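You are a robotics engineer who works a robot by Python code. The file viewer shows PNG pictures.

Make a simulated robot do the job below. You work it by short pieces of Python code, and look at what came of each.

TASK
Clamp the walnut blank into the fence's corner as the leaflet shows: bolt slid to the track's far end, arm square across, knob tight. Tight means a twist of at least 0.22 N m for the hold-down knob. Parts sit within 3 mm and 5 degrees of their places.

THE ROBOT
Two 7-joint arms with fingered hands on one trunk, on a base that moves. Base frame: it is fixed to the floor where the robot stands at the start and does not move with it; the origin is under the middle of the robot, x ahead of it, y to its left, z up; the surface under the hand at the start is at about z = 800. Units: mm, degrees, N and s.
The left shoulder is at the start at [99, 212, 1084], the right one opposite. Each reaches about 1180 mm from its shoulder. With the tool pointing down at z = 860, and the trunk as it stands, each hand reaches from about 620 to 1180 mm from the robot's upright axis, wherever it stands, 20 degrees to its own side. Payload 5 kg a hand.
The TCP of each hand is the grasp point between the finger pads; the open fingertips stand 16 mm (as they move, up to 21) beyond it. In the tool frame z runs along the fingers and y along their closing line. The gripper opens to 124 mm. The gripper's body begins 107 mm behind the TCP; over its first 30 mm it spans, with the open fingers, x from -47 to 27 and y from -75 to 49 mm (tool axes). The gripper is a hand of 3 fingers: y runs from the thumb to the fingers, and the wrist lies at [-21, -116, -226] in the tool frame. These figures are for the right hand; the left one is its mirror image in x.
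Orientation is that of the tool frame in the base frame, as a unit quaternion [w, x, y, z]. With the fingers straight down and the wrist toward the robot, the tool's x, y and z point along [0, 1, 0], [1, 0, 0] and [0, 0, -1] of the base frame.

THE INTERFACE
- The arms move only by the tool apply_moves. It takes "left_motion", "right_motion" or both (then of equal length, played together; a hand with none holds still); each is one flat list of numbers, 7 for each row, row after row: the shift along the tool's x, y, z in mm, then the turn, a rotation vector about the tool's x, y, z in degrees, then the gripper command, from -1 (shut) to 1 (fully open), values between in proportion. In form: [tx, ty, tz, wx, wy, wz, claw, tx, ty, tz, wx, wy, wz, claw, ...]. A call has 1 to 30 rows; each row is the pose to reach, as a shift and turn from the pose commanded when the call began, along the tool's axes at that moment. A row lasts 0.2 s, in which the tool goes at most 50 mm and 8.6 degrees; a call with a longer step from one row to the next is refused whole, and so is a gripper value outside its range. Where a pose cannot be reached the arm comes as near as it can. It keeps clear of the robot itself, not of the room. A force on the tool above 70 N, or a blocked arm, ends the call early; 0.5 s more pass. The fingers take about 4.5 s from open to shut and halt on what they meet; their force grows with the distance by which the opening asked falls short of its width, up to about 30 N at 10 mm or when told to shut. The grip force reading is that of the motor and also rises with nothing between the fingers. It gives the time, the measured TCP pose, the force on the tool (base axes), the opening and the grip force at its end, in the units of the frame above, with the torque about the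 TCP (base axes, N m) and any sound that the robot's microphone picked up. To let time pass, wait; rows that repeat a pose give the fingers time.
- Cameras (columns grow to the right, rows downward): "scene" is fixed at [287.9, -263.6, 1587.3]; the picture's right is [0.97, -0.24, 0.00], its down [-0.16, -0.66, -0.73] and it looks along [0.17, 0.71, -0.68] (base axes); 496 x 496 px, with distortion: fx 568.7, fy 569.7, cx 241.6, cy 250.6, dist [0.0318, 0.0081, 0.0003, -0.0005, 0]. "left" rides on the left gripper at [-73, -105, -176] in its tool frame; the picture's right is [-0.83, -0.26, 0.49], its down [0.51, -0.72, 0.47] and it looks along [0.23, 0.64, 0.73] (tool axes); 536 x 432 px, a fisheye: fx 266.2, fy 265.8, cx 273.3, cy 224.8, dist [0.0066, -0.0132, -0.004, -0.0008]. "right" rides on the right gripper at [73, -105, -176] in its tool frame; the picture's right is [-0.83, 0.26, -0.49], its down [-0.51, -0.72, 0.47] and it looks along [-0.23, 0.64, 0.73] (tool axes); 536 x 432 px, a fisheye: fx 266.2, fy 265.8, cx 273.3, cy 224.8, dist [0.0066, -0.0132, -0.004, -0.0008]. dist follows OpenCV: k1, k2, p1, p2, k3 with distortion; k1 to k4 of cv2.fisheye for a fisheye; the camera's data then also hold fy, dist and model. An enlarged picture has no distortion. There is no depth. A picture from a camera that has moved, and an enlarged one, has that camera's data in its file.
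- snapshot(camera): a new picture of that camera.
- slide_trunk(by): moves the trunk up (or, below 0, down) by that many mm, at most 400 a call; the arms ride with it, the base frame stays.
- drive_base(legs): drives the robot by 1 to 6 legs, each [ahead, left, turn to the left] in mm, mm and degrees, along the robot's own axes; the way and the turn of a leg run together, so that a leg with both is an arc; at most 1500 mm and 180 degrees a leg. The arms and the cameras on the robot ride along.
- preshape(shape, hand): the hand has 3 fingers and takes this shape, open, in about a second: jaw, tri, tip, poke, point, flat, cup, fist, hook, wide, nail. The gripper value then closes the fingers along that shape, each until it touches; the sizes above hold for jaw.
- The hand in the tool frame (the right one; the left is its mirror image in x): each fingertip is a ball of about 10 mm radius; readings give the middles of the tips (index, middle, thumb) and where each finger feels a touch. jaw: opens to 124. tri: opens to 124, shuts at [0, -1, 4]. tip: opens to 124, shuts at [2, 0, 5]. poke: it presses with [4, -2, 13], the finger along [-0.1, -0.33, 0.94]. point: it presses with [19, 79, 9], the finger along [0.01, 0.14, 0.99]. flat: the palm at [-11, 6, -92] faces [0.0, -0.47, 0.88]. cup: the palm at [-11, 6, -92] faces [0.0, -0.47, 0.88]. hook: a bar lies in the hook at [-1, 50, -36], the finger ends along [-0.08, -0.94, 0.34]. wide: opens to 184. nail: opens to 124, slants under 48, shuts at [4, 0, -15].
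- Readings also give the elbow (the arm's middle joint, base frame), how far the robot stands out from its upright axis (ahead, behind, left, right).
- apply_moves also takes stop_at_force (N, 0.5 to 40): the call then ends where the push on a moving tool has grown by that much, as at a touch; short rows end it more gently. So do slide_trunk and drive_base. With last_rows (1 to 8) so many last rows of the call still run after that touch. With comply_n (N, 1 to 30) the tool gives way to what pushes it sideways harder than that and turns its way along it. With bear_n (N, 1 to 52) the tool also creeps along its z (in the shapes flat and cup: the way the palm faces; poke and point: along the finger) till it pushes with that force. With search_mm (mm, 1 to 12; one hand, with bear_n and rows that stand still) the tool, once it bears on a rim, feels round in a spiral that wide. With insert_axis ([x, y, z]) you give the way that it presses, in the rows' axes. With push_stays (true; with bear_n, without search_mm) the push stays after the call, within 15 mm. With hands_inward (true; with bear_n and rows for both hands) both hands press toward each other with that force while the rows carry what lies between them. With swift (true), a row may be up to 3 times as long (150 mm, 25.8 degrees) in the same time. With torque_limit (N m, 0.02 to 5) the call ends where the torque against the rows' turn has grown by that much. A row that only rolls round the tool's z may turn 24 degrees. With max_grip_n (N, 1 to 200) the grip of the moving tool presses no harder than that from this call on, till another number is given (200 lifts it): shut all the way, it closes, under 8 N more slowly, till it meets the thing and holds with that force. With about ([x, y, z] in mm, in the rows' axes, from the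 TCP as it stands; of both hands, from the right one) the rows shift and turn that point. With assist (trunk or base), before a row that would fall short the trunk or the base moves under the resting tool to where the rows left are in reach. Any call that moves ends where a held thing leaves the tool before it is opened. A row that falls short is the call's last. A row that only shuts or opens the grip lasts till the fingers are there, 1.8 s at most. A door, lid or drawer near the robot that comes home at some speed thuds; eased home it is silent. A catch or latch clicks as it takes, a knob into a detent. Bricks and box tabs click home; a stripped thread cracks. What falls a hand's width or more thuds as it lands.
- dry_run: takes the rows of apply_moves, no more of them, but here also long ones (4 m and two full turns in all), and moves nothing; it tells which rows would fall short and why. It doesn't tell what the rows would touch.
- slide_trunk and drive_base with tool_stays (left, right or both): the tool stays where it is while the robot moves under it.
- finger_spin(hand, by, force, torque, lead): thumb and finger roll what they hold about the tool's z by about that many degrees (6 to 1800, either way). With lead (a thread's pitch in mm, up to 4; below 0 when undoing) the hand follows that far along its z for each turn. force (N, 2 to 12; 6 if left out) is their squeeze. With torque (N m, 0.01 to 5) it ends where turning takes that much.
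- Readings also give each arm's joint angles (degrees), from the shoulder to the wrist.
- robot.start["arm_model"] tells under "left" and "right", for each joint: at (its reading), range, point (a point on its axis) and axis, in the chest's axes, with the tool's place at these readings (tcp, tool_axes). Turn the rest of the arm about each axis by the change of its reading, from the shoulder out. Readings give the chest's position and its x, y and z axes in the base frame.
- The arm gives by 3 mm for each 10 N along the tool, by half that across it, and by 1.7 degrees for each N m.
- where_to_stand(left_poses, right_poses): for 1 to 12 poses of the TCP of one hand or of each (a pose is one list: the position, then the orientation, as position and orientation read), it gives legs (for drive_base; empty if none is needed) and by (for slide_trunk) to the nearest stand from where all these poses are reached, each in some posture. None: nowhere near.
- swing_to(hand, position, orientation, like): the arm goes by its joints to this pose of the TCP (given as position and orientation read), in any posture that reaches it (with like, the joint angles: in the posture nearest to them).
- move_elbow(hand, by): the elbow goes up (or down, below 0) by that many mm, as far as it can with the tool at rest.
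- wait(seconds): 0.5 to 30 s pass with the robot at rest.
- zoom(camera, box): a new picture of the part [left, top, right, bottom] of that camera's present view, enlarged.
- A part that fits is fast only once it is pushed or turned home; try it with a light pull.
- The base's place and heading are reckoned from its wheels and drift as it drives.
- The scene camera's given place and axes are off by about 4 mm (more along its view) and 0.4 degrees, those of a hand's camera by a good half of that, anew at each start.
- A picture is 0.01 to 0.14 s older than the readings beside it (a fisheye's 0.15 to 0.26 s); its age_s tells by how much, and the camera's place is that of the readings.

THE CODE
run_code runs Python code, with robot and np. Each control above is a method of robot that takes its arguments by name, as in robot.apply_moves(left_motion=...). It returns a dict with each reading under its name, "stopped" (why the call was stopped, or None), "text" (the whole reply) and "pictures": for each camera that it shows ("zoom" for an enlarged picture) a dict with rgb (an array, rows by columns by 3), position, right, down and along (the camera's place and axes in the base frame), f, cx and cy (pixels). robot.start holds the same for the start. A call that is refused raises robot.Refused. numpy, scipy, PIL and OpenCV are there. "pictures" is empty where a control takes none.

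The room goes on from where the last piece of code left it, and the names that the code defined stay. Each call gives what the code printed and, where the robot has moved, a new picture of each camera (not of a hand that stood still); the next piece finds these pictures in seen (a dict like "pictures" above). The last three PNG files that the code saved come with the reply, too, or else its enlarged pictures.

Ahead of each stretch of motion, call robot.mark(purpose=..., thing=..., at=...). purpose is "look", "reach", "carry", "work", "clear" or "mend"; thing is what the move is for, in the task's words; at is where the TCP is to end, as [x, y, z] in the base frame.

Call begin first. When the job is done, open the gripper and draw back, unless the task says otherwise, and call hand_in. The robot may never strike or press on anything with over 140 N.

Request:
begin()

```text
The code runs in /workdir/runs/start0.
time_s: 0.0
left_position: [494.2, 656.6, 1096.4]
left_orientation: [0.0, 0.708, 0.707, 0.0]
left_force: [0.3, -0.1, -0.6]
left_torque: [0.01, 0.01, -0.01]
left_opening: 123.7
left_grip_force: 0.0
left_shape: jaw
left_fingertips: [[-8.6, 71.2, 4.3], [15.8, 71.2, 5.2], [0.4, -72.1, 1.6]]
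left_joint angles: [28.9, 73.1, 58.1, 109.1, 82.5, -105.5, 4.8]
left_elbow: [105.2, 679.3, 970.6]
right_position: [689.0, 77.1, 1082.8]
right_orientation: [0.0, 0.707, 0.707, 0.0]
right_force: [0.7, -0.2, 0.3]
right_torque: [0.01, -0.01, -0.01]
right_opening: 123.7
right_grip_force: 0.1
right_shape: jaw
right_fingertips: [[9.1, 70.9, 4.0], [-15.7, 71.5, 5.3], [-0.3, -72.1, 1.7]]
right_joint angles: [124.5, 17.8, -59.0, 109.8, 57.9, -115.2, 74.3]
right_elbow: [566.3, -328.9, 1088.8]
trunk travel left (down, up): [-273.0, 291.0]
robot x, y, heading: [-0.9, 0.6, -0.2]
stands out: [785.0, 297.0, 773.0, 412.0]
chest position: [83.0, -1.0, 1095.8]
chest axes: [[0.8062, 0.0, -0.5916], [0.0, 1.0, 0.0], [0.5916, 0.0, 0.8062]]
at 0 s; pictures: scene, right, left
```

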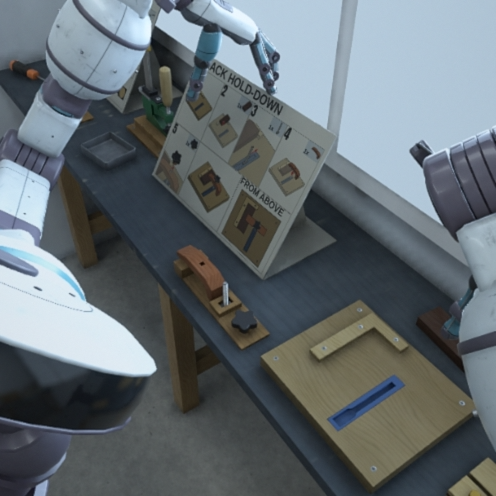

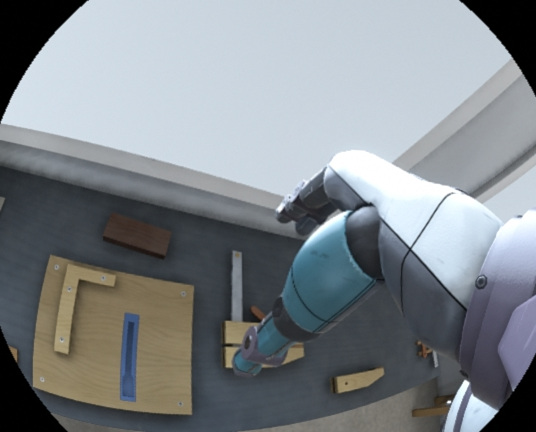

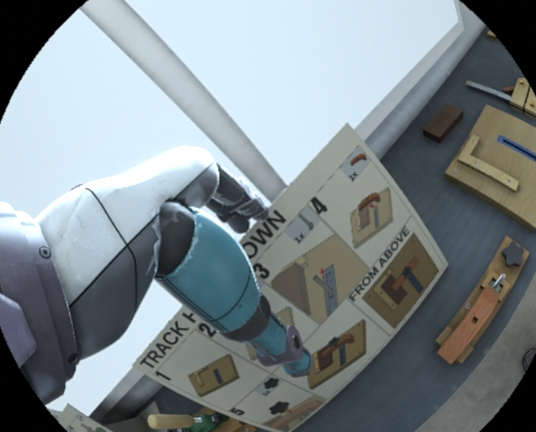

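```python
from PIL import Image
import cv2
def save(p,name):
    Image.fromarray(np.asarray(p['rgb'] if isinstance(p,dict) else p).astype(np.uint8)).save(name)
z=robot.zoom(camera='scene',box=[140,50,350,290]); 
print(z['text']); print({k:v for k,v in z['pictures']['zoom'].items() if k!='rgb'}, z['pictures']['zoom']['rgb'].shape)
save(z['pictures']['zoom'],'a.png')
z=robot.zoom(camera='scene',box=[160,230,290,360]); save(z['pictures']['zoom'],'b.png')
z=robot.zoom(camera='scene',box=[250,280,496,496]); save(z['pictures']['zoom'],'c.png')
print(robot.start.keys()); print(robot.start['arm_model'])
```

```text
2.08 times; it has an f, cx and cy of its own
{'position': array([ 287.9, -263.6, 1587.3]), 'right': array([ 0.9713, -0.2378,  0.    ]), 'down': array([-0.1628, -0.6649, -0.729 ]), 'along': array([ 0.1734,  0.708 , -0.6846]), 'f': 1181.1, 'cx': 240.8, 'cy': 414.3, 'age_s': 0.083} (496, 496, 3)
dict_keys(['stopped', 'text', 'time_s', 'left_position', 'left_orientation', 'left_force', 'left_torque', 'left_opening', 'left_grip_force', 'left_shape', 'left_fingertips', 'left_joint angles', 'left_elbow', 'right_position', 'right_orientation', 'right_force', 'right_torque', 'right_opening', 'right_grip_force', 'right_shape', 'right_fingertips', 'right_joint angles', 'right_elbow', 'trunk travel left (down, up)', 'robot x, y, heading', 'stands out', 'chest position', 'chest axes', 'pictures', 'arm_model'])
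{'left': {'at': [28.85, 73.14, 58.12, 109.14, 82.47, -105.49, 4.83], 'range': [[-66.0, 170.0], [-23.0, 147.0], [-147.0, 147.0], [2.0, 144.0], [-164.0, 164.0], [-115.0, 115.0], [-172.0, 172.0]], 'point': [[20.0, 128.0, 0.0], [20.0, 211.7, 0.0], [40.1, 349.1, -36.5], [89.5, 678.4, -86.8], [98.0, 702.3, 56.8], [104.2, 677.9, 356.0], [156.8, 677.9, 340.2]], 'axis': [[0.0, -1.0, 0.0], [0.8759, 0.0, 0.4826], [-0.14, -0.957, 0.254], [0.9877, -0.1532, -0.0329], [-0.0206, 0.0812, -0.9965], [-0.0245, -0.9964, -0.0807], [-0.9577, 0.0002, 0.2879]], 'slides': [False, False, False, False, False, False, False], 'tcp': [330.9, 656.5, 242.7], 'tool_axes': [[0.0002, 1.0, 0.0], [0.8063, -0.0002, 0.5916], [0.5916, -0.0002, -0.8063]]}, 'right': {'at': [124.49, 17.78, -59.01, 109.79, 57.88, -115.16, 74.34], 'range': [[-66.0, 170.0], [-23.0, 147.0], [-147.0, 147.0], [2.0, 144.0], [-164.0, 164.0], [-115.0, 115.0], [-172.0, 172.0]], 'point': [[20.0, -127.9, 0.0], [20.0, -211.7, 0.0], [132.6, -255.6, 77.4], [392.8, -328.5, 278.5], [370.7, -205.8, 354.0], [269.5, 55.9, 461.0], [322.2, 55.9, 445.2]], 'axis': [[0.0, -1.0, 0.0], [0.5662, 0.0, -0.8243], [0.7849, -0.3054, 0.5391], [-0.615, -0.4903, 0.6176], [-0.337, 0.8715, 0.3563], [0.2767, -0.27, 0.9222], [0.9578, -0.0001, -0.2874]], 'slides': [False, False, False, False, False, False, False], 'tcp': [496.4, 77.3, 347.8], 'tool_axes': [[0.0001, 1.0, 0.0], [0.806, -0.0001, 0.592], [0.592, 0.0, -0.806]]}}
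at 0 s; pictures: a.png, b.png, c.png
```

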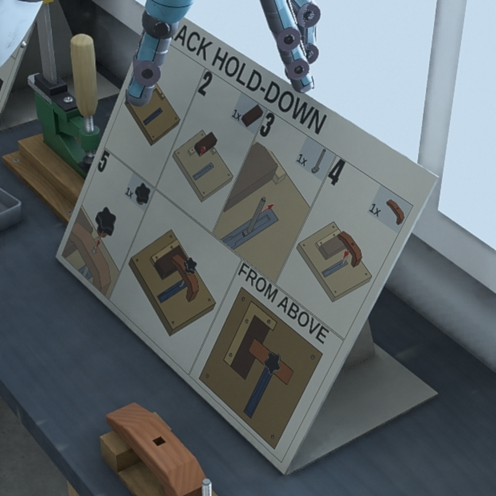

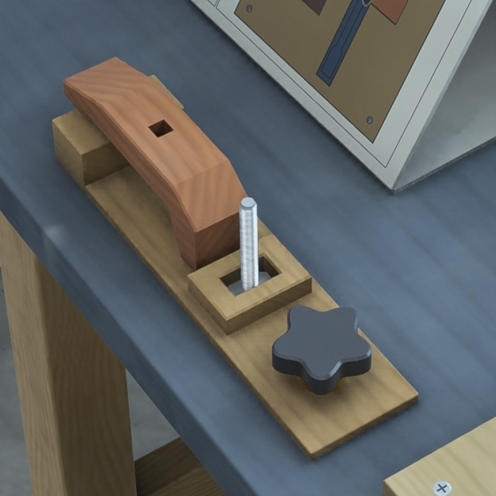

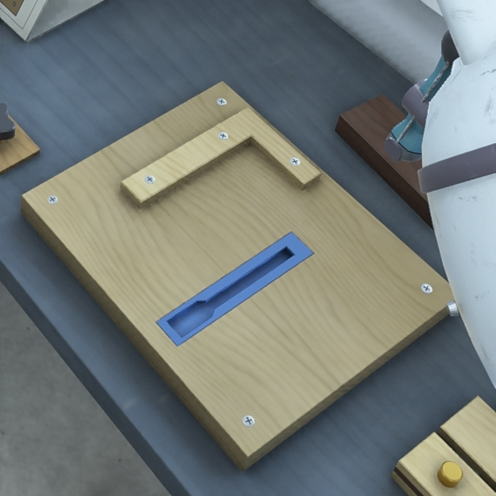

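```python
def Z(cam,box,name=None,scale=2):
    z=robot.zoom(camera=cam,box=box); p=z['pictures']['zoom']
    if name:
        im=cv2.resize(np.asarray(p['rgb']).astype(np.uint8),None,fx=scale,fy=scale,interpolation=cv2.INTER_CUBIC); save(im,name)
    return p
Z('scene',[210,175,293,265],'a.png');Z('scene',[205,95,290,180],'b.png');Z('scene',[255,125,335,205],'c.png');
```

```text
at 0 s; pictures: a.png, b.png, c.png
```

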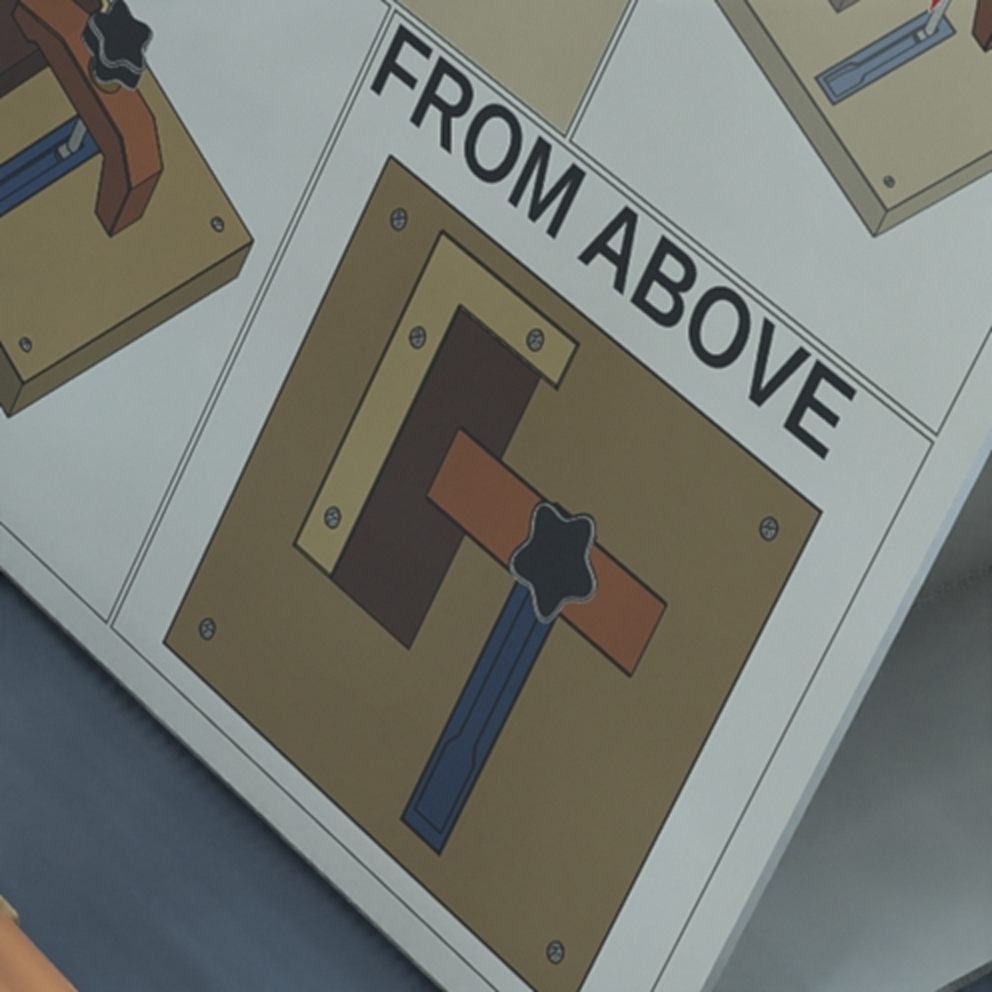

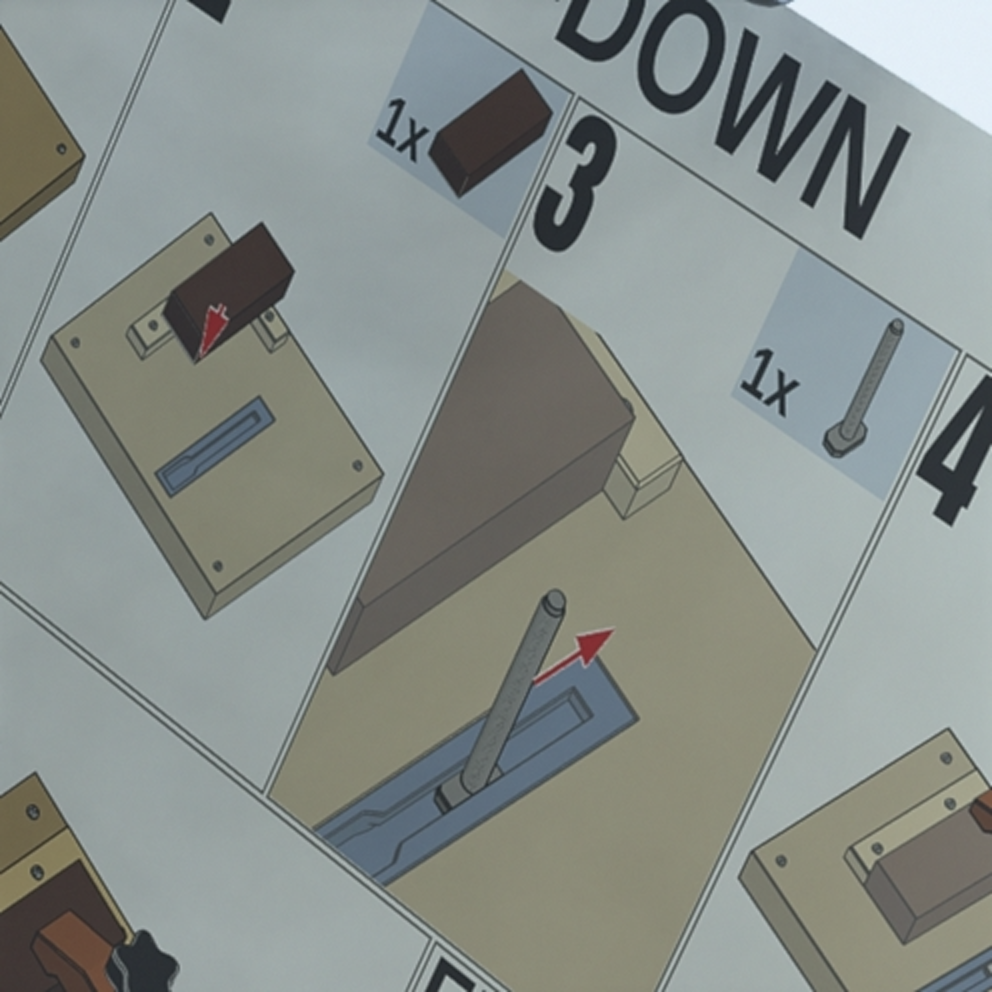

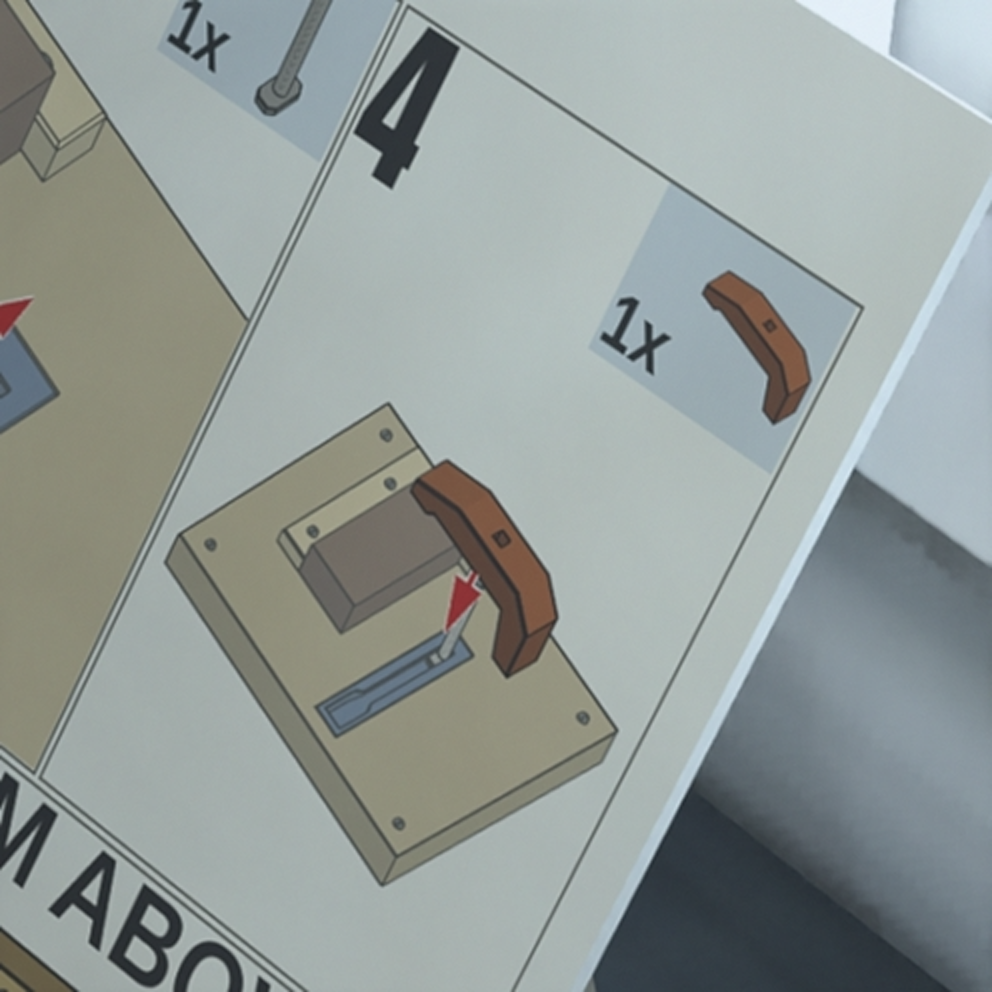

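```python
Z('scene',[150,115,250,225],'a.png');Z('left',[330,200,450,330],'b.png');Z('left',[255,140,405,330],'c.png');
```

```text
at 0 s; pictures: a.png, b.png, c.png
```

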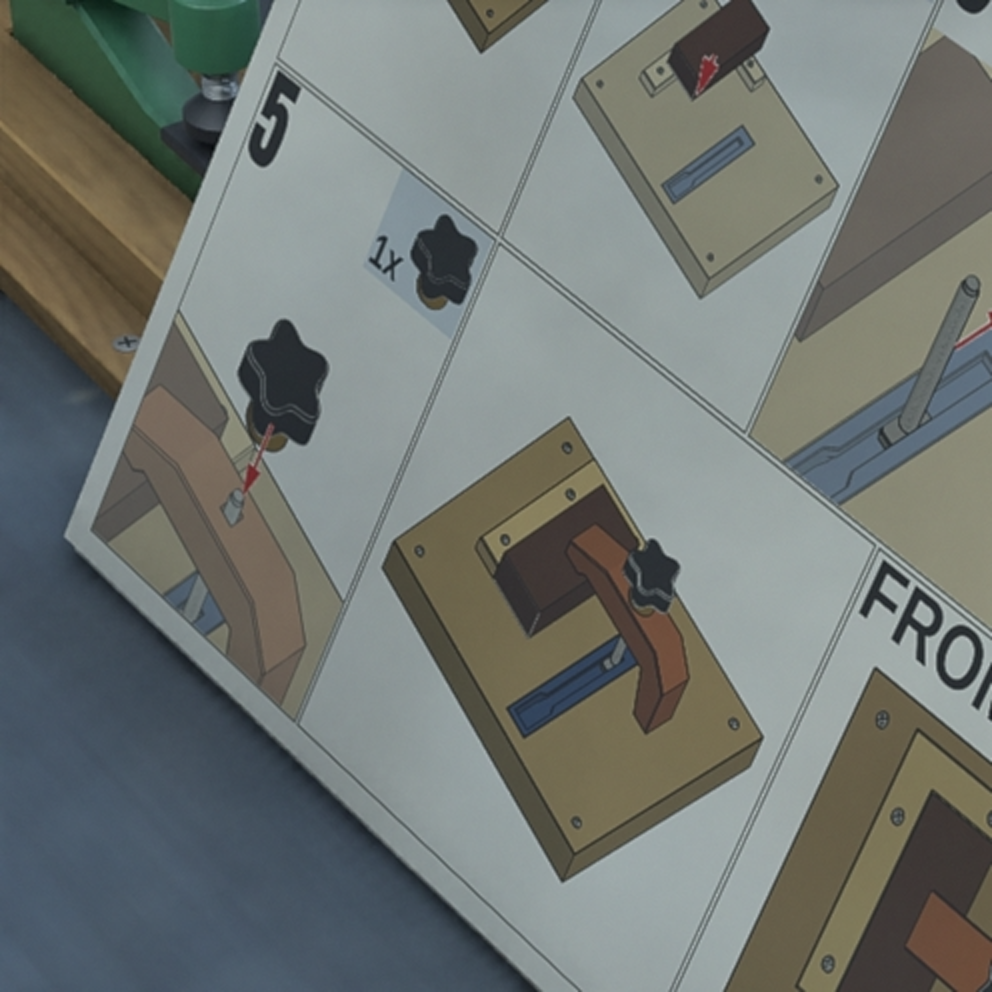

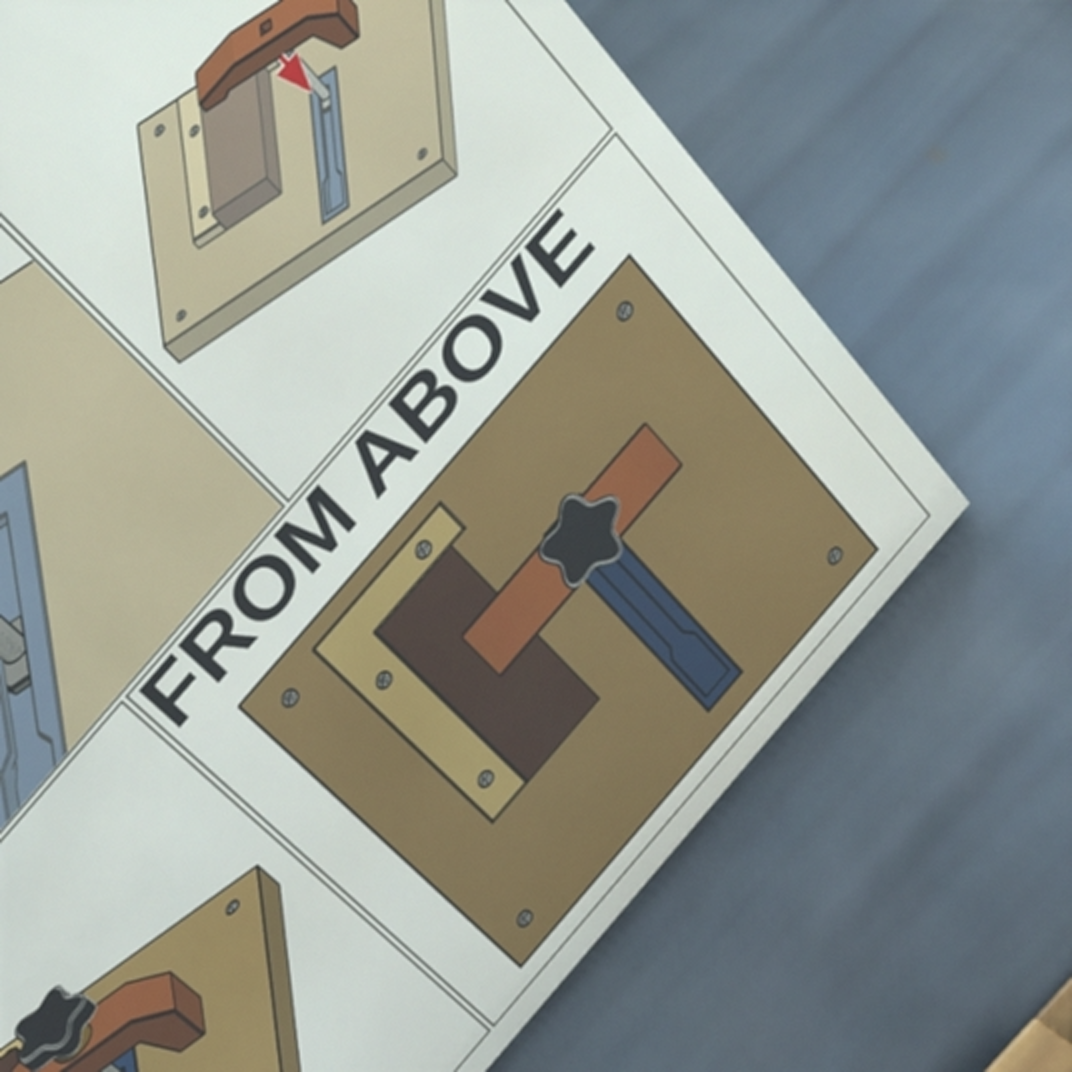

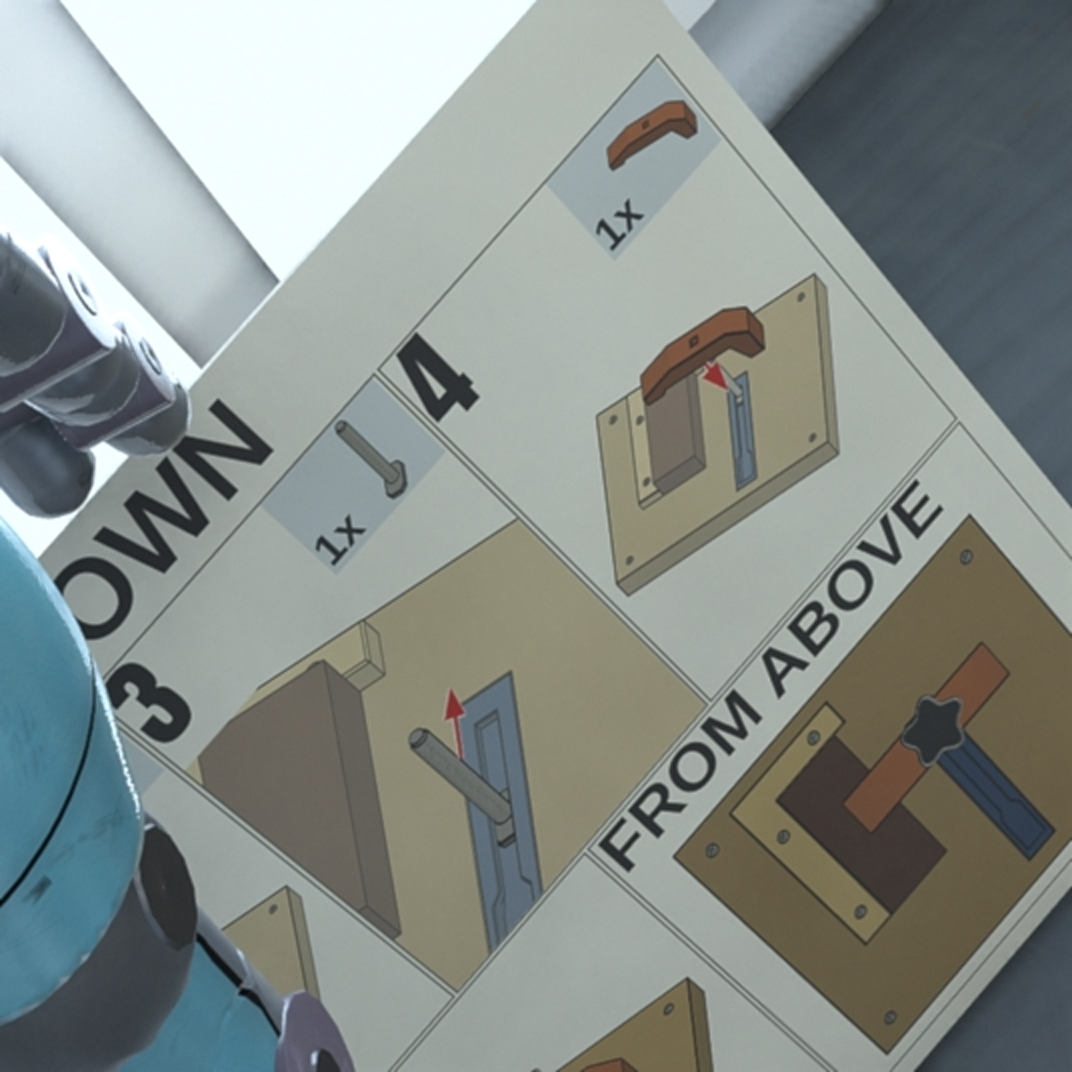

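```python
def ray(p,u,v,scale=2):
    # zoom picture (no distortion); u,v in displayed (scaled) pixels
    u=(u+0.5)/scale-0.5; v=(v+0.5)/scale-0.5
    d=np.array(p['along'])+np.array(p['right'])*(u-p['cx'])/p['f']+np.array(p['down'])*(v-p['cy'])/p.get('fy',p['f'])
    return np.array(p['position'],float),d/np.linalg.norm(d)
def atz(p,u,v,z,scale=2):
    o,d=ray(p,u,v,scale); return o+d*(z-o[2])/d[2]
def tri(*rays):
    A=np.zeros((3,3));b=np.zeros(3)
    for o,d in rays:
        M=np.eye(3)-np.outer(d,d);A+=M;b+=M@o
    x=np.linalg.solve(A,b)
    return x,[round(float(np.linalg.norm(np.cross(x-o,d))),2) for o,d in rays]
def proj(p,X,scale=2):
    d=np.array(X,float)-np.array(p['position']); zc=d@np.array(p['along'])
    u=p['cx']+p['f']*(d@np.array(p['right']))/zc; v=p['cy']+p.get('fy',p['f'])*(d@np.array(p['down']))/zc
    return np.array([(u+0.5)*scale-0.5,(v+0.5)*scale-0.5])
np.set_printoptions(precision=2,suppress=True)
R1=Z('right',[20,240,210,430],'a.png'); S1=Z('scene',[255,275,480,496],'b.png'); R2=Z('right',[85,190,185,290],'c.png')
for p in (R1,S1,R2): print({k:v for k,v in p.items() if k!='rgb'})
```

```text
{'position': array([ 584.1,  150.4, 1258.5]), 'right': array([ 0.26, -0.83,  0.49]), 'down': array([-0.72, -0.51, -0.47]), 'along': array([ 0.64, -0.23, -0.73]), 'f': 256.9, 'cx': 550.8, 'cy': -15.1, 'age_s': 0.201}
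{'position': array([ 287.9, -263.6, 1587.3]), 'right': array([ 0.97, -0.24,  0.  ]), 'down': array([-0.16, -0.66, -0.73]), 'along': array([ 0.17,  0.71, -0.68]), 'f': 1260.8, 'cx': -29.8, 'cy': -48.7, 'age_s': 0.083}
{'position': array([ 584.1,  150.4, 1258.5]), 'right': array([ 0.26, -0.83,  0.49]), 'down': array([-0.72, -0.51, -0.47]), 'along': array([ 0.64, -0.23, -0.73]), 'f': 1002.5, 'cx': 881.2, 'cy': 194.9, 'age_s': 0.201}
at 0 s; pictures: a.png, b.png, c.png
```

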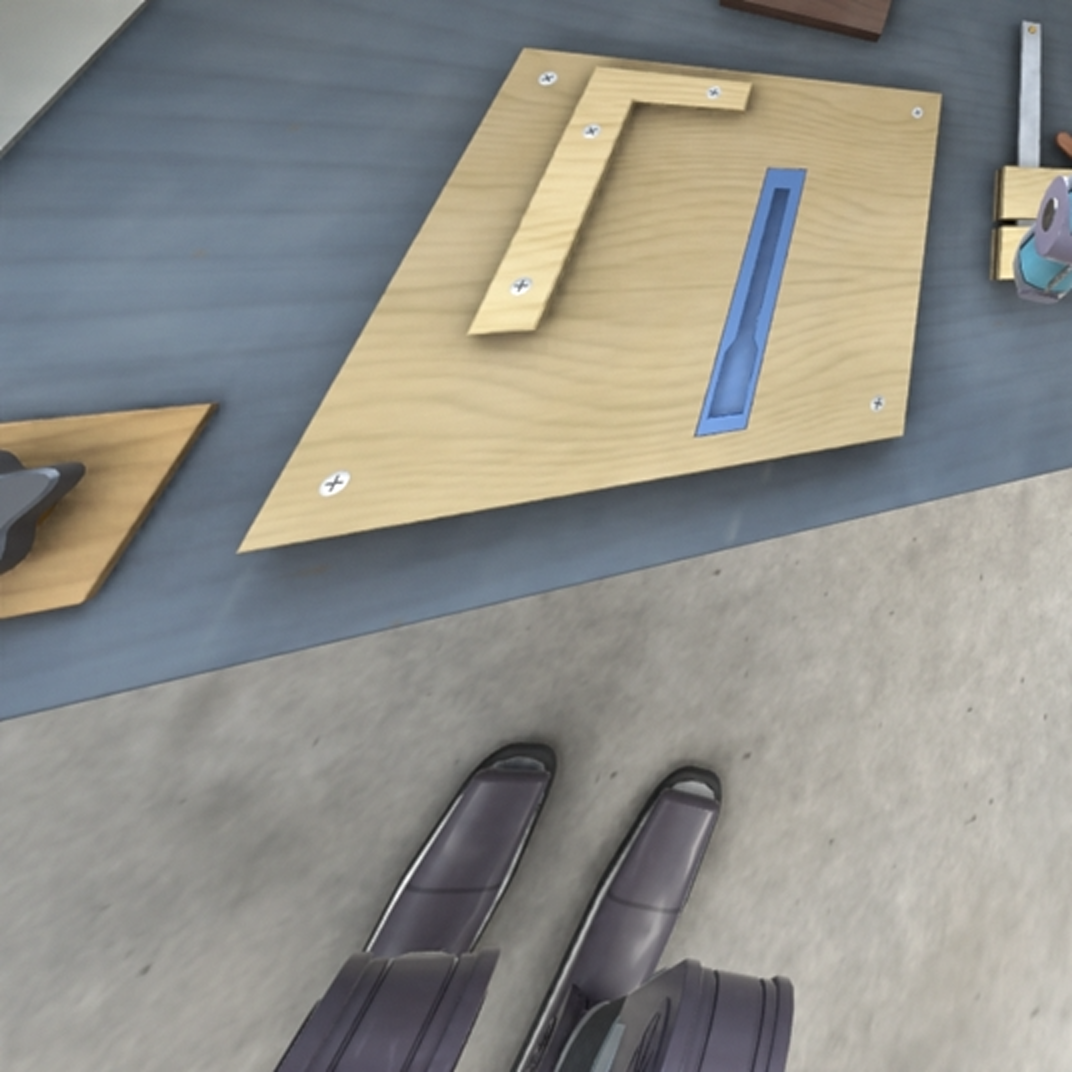

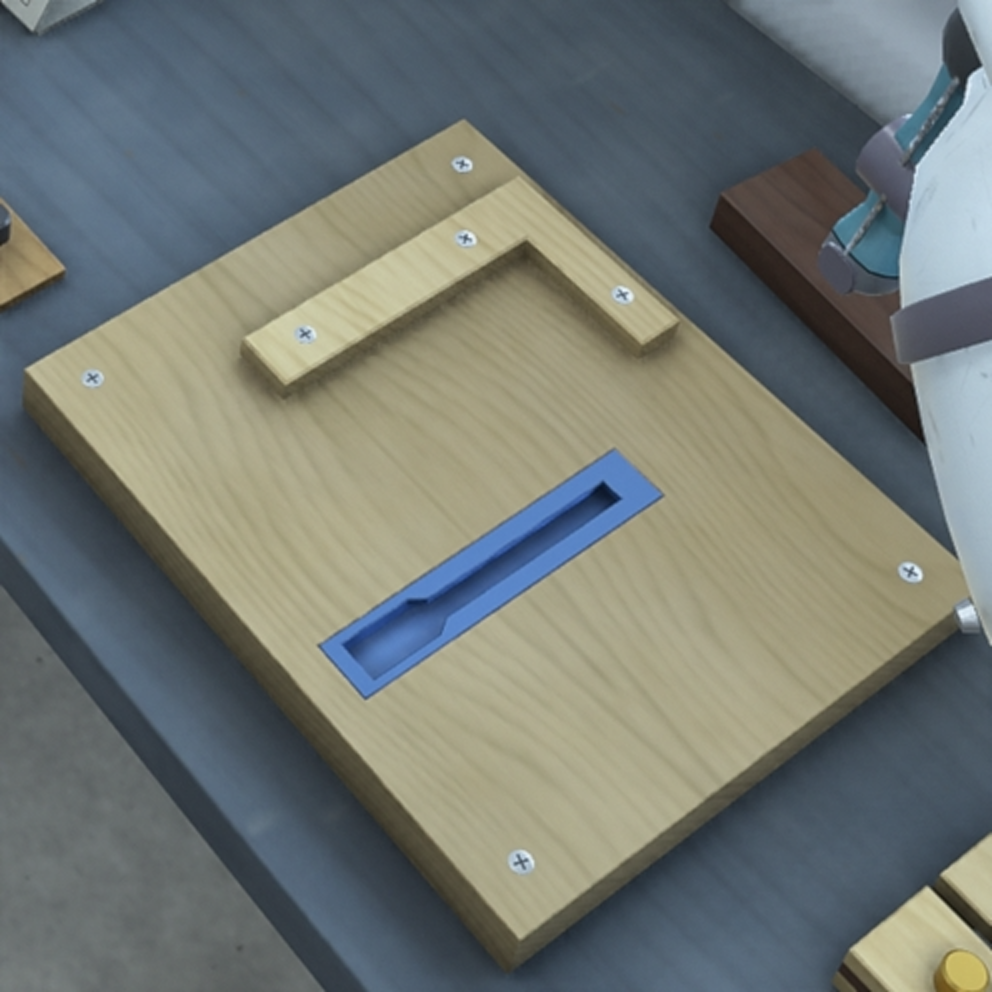

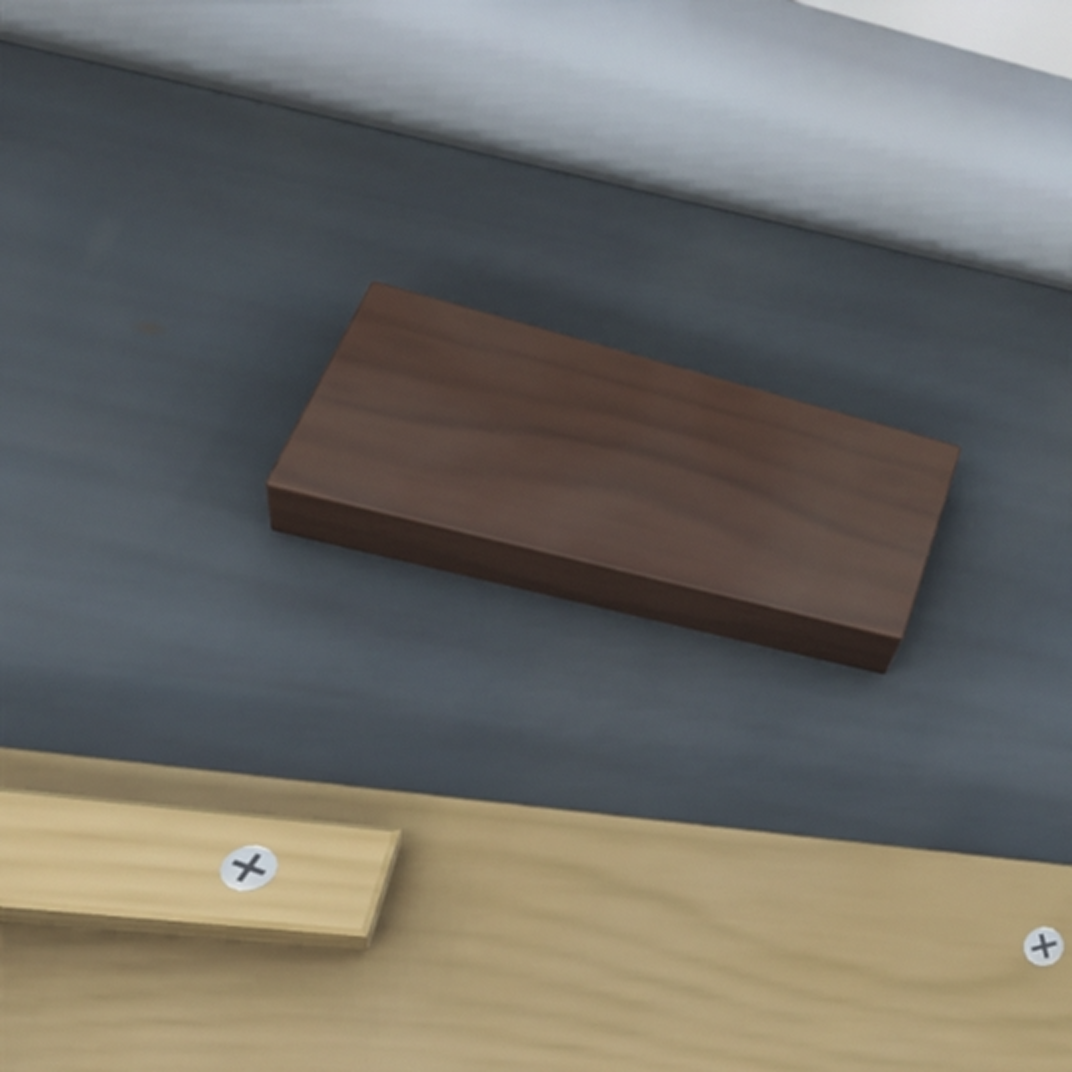

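```python
pairs={'scrFL':((547,78),(461,164)),'scrFR':((917,112),(910,572)),'scrNL':((334,483),(92,378)),'scrNR':((878,403),(521,862)),
'f1':((591,131),(465,238)),'f2':((521,286),(305,334)),'f3':((713,92),(622,295)),'fin':((633,101),(527,240)),
'tFL':((768,168),(615,448)),'tFR':((806,169),(663,495)),'tNL':((695,436),(318,646)),'tNR':((746,429),(365,699)),
'bFL':((524,48),(463,119)),'bNL':((237,553),(24,370)),'bNR':((903,435),(518,940))}
for k,(a,b) in pairs.items(): print(k,*tri(ray(R1,*a),ray(S1,*b)))
print('blank top NL',*tri(ray(R2,268,483),ray(S1,722,194)))
print('blank bot NL',*tri(ray(R2,271,529),ray(S1,711,227)))
print('blank top FL',*tri(ray(R2,373,281),ray(S1,815,148)))
L1=Z('left',[425,225,536,375],'a.png'); L2=Z('left',[420,90,536,230],'b.png'); S2=Z('scene',[170,240,275,350],'c.png')
```

```text
scrFL [650.08 332.15 818.42] [1.67, 1.67]
scrFR [729.21 120.42 820.76] [1.62, 1.62]
scrNL [476.58 265.94 819.42] [1.74, 1.74]
scrNR [556.42  54.73 820.57] [1.75, 1.75]
f1 [631.67 287.74 830.25] [1.59, 1.59]
f2 [556.43 259.08 830.13] [1.68, 1.68]
f3 [678.96 248.82 829.65] [1.51, 1.51]
fin [655.41 282.73 828.29] [1.55, 1.55]
tFL [651.48 191.36 820.85] [1.64, 1.64]
tFR [660.23 169.76 819.6 ] [1.65, 1.65]
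tNL [520.38 142.1  819.35] [1.8, 1.8]
tNR [528.66 119.55 820.07] [1.79, 1.79]
bFL [660.3  354.77 818.08] [1.7, 1.7]
bNL [453.27 276.17 818.22] [1.76, 1.76]
bNR [545.84  31.73 820.04] [1.96, 1.96]
blank top NL [745.32 294.1  817.76] [1.49, 1.49]
blank bot NL [744.87 294.01 797.56] [1.27, 1.27]
blank top FL [792.3  306.71 818.95] [1.56, 1.56]
at 0 s; pictures: a.png, b.png, c.png
```

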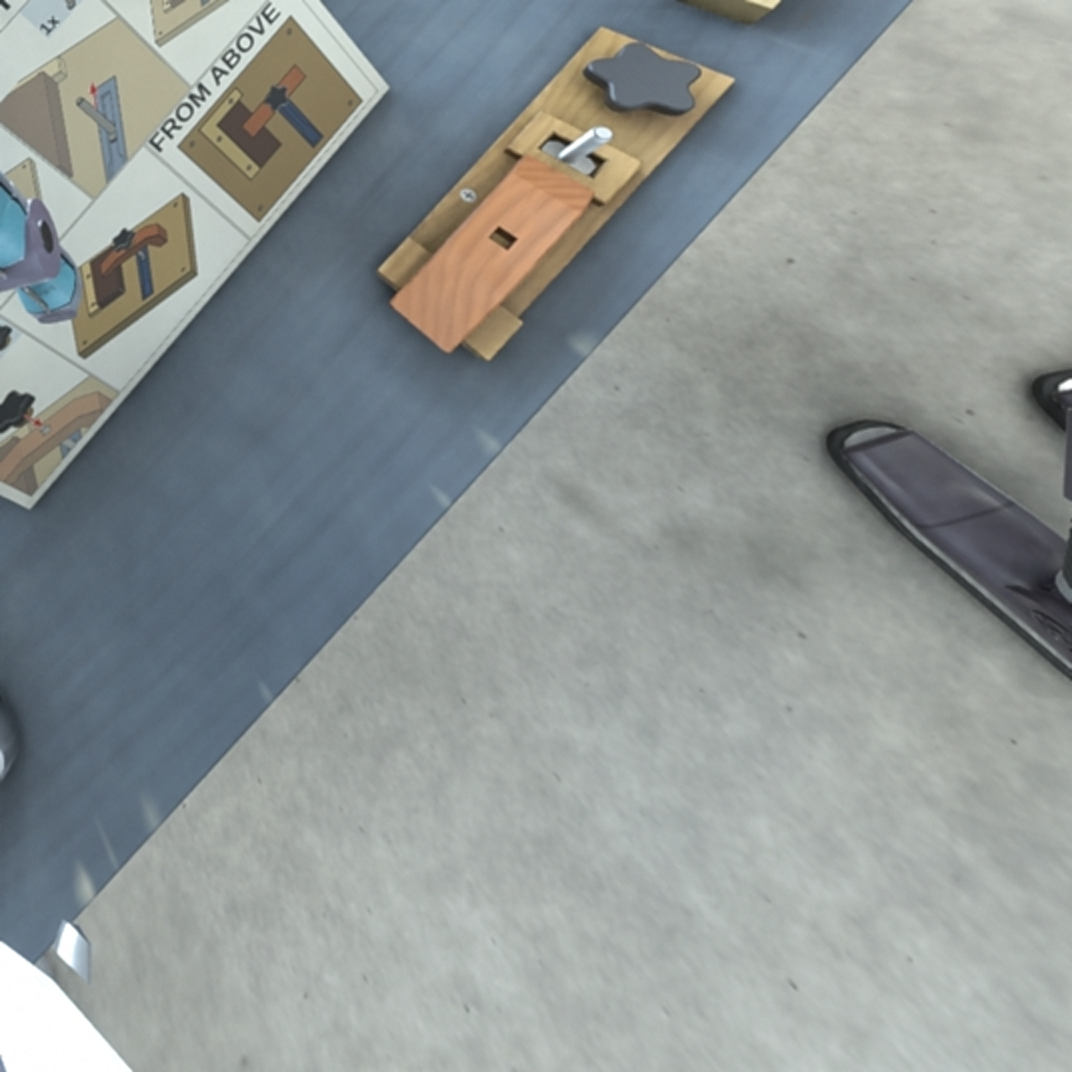

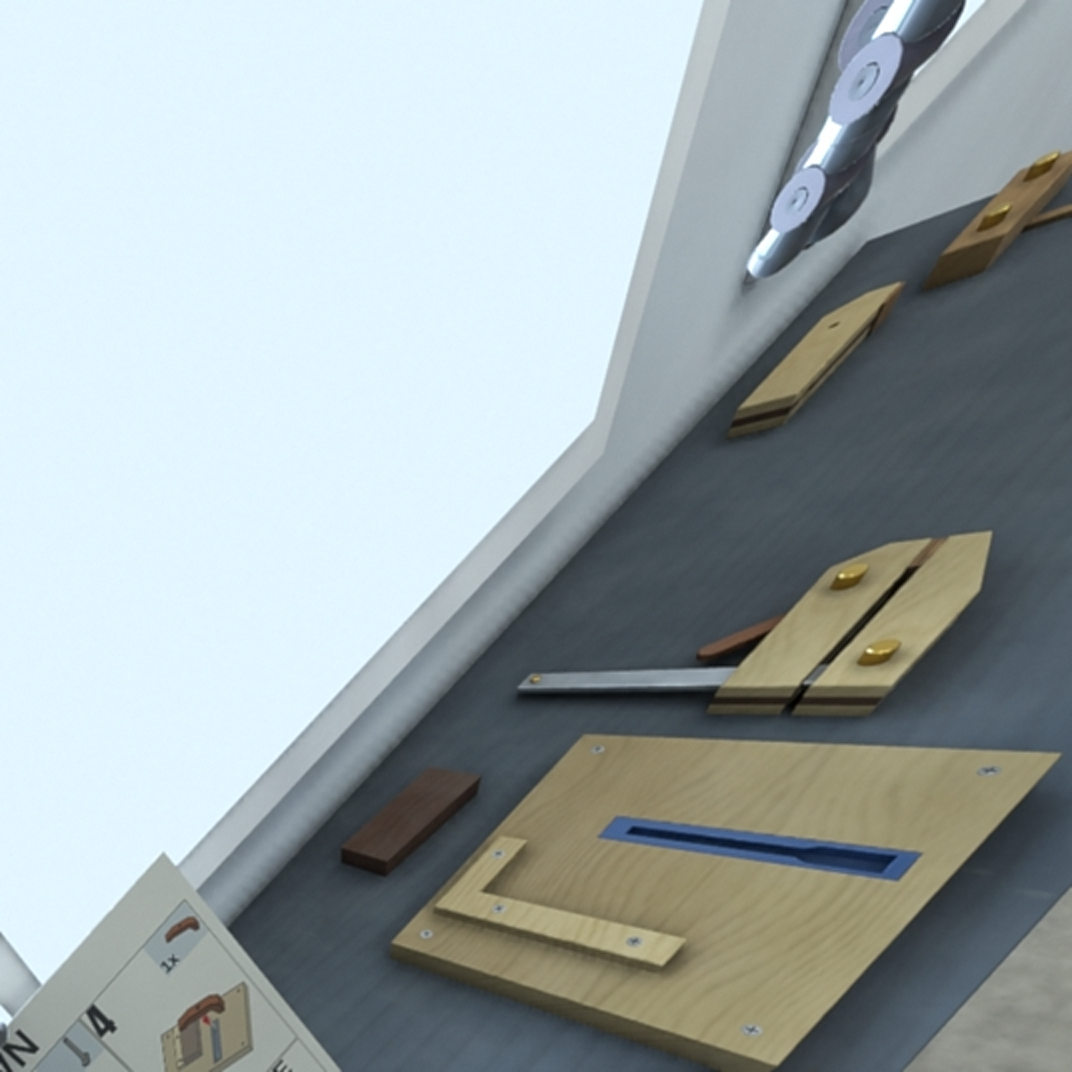

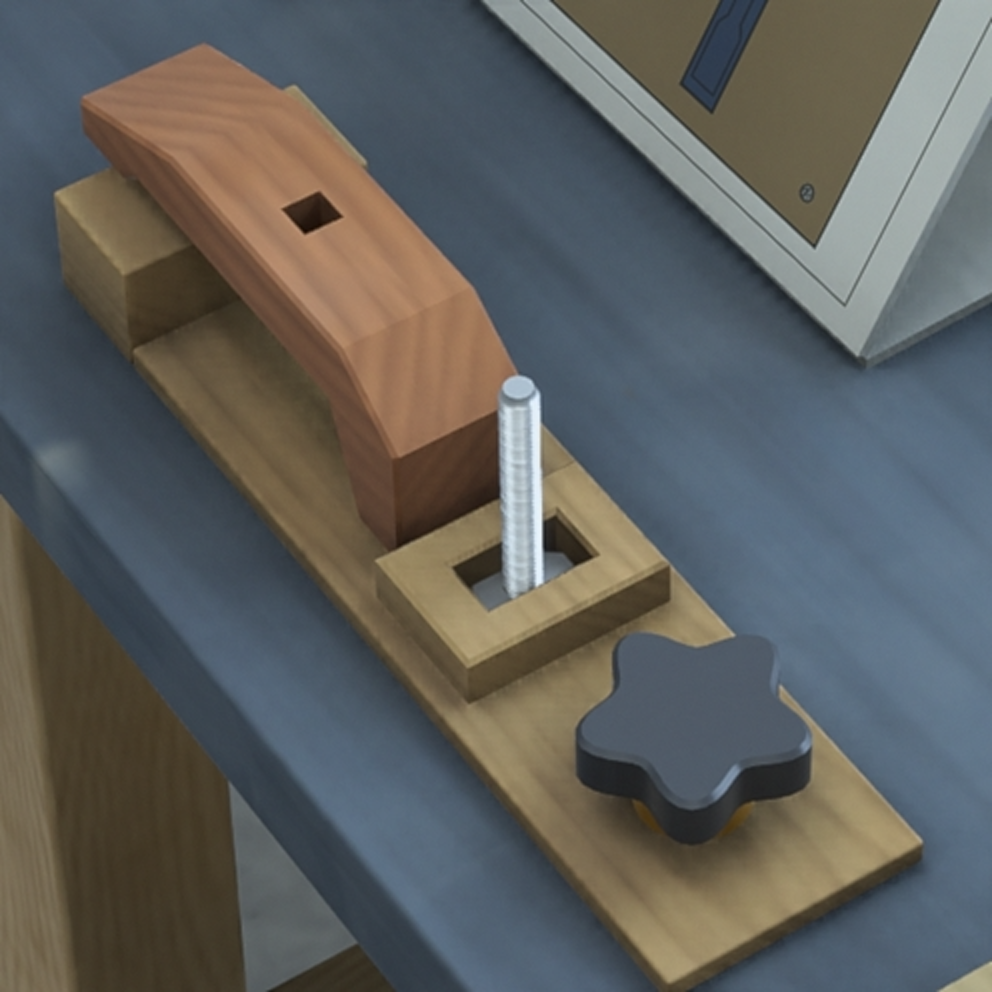

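```python
L3=Z('left',[470,230,536,305],'a.png'); L4=Z('left',[430,280,510,370],'b.png'); L5=Z('left',[440,100,536,200],'c.png')
```

```text
at 0 s; pictures: a.png, b.png, c.png
```

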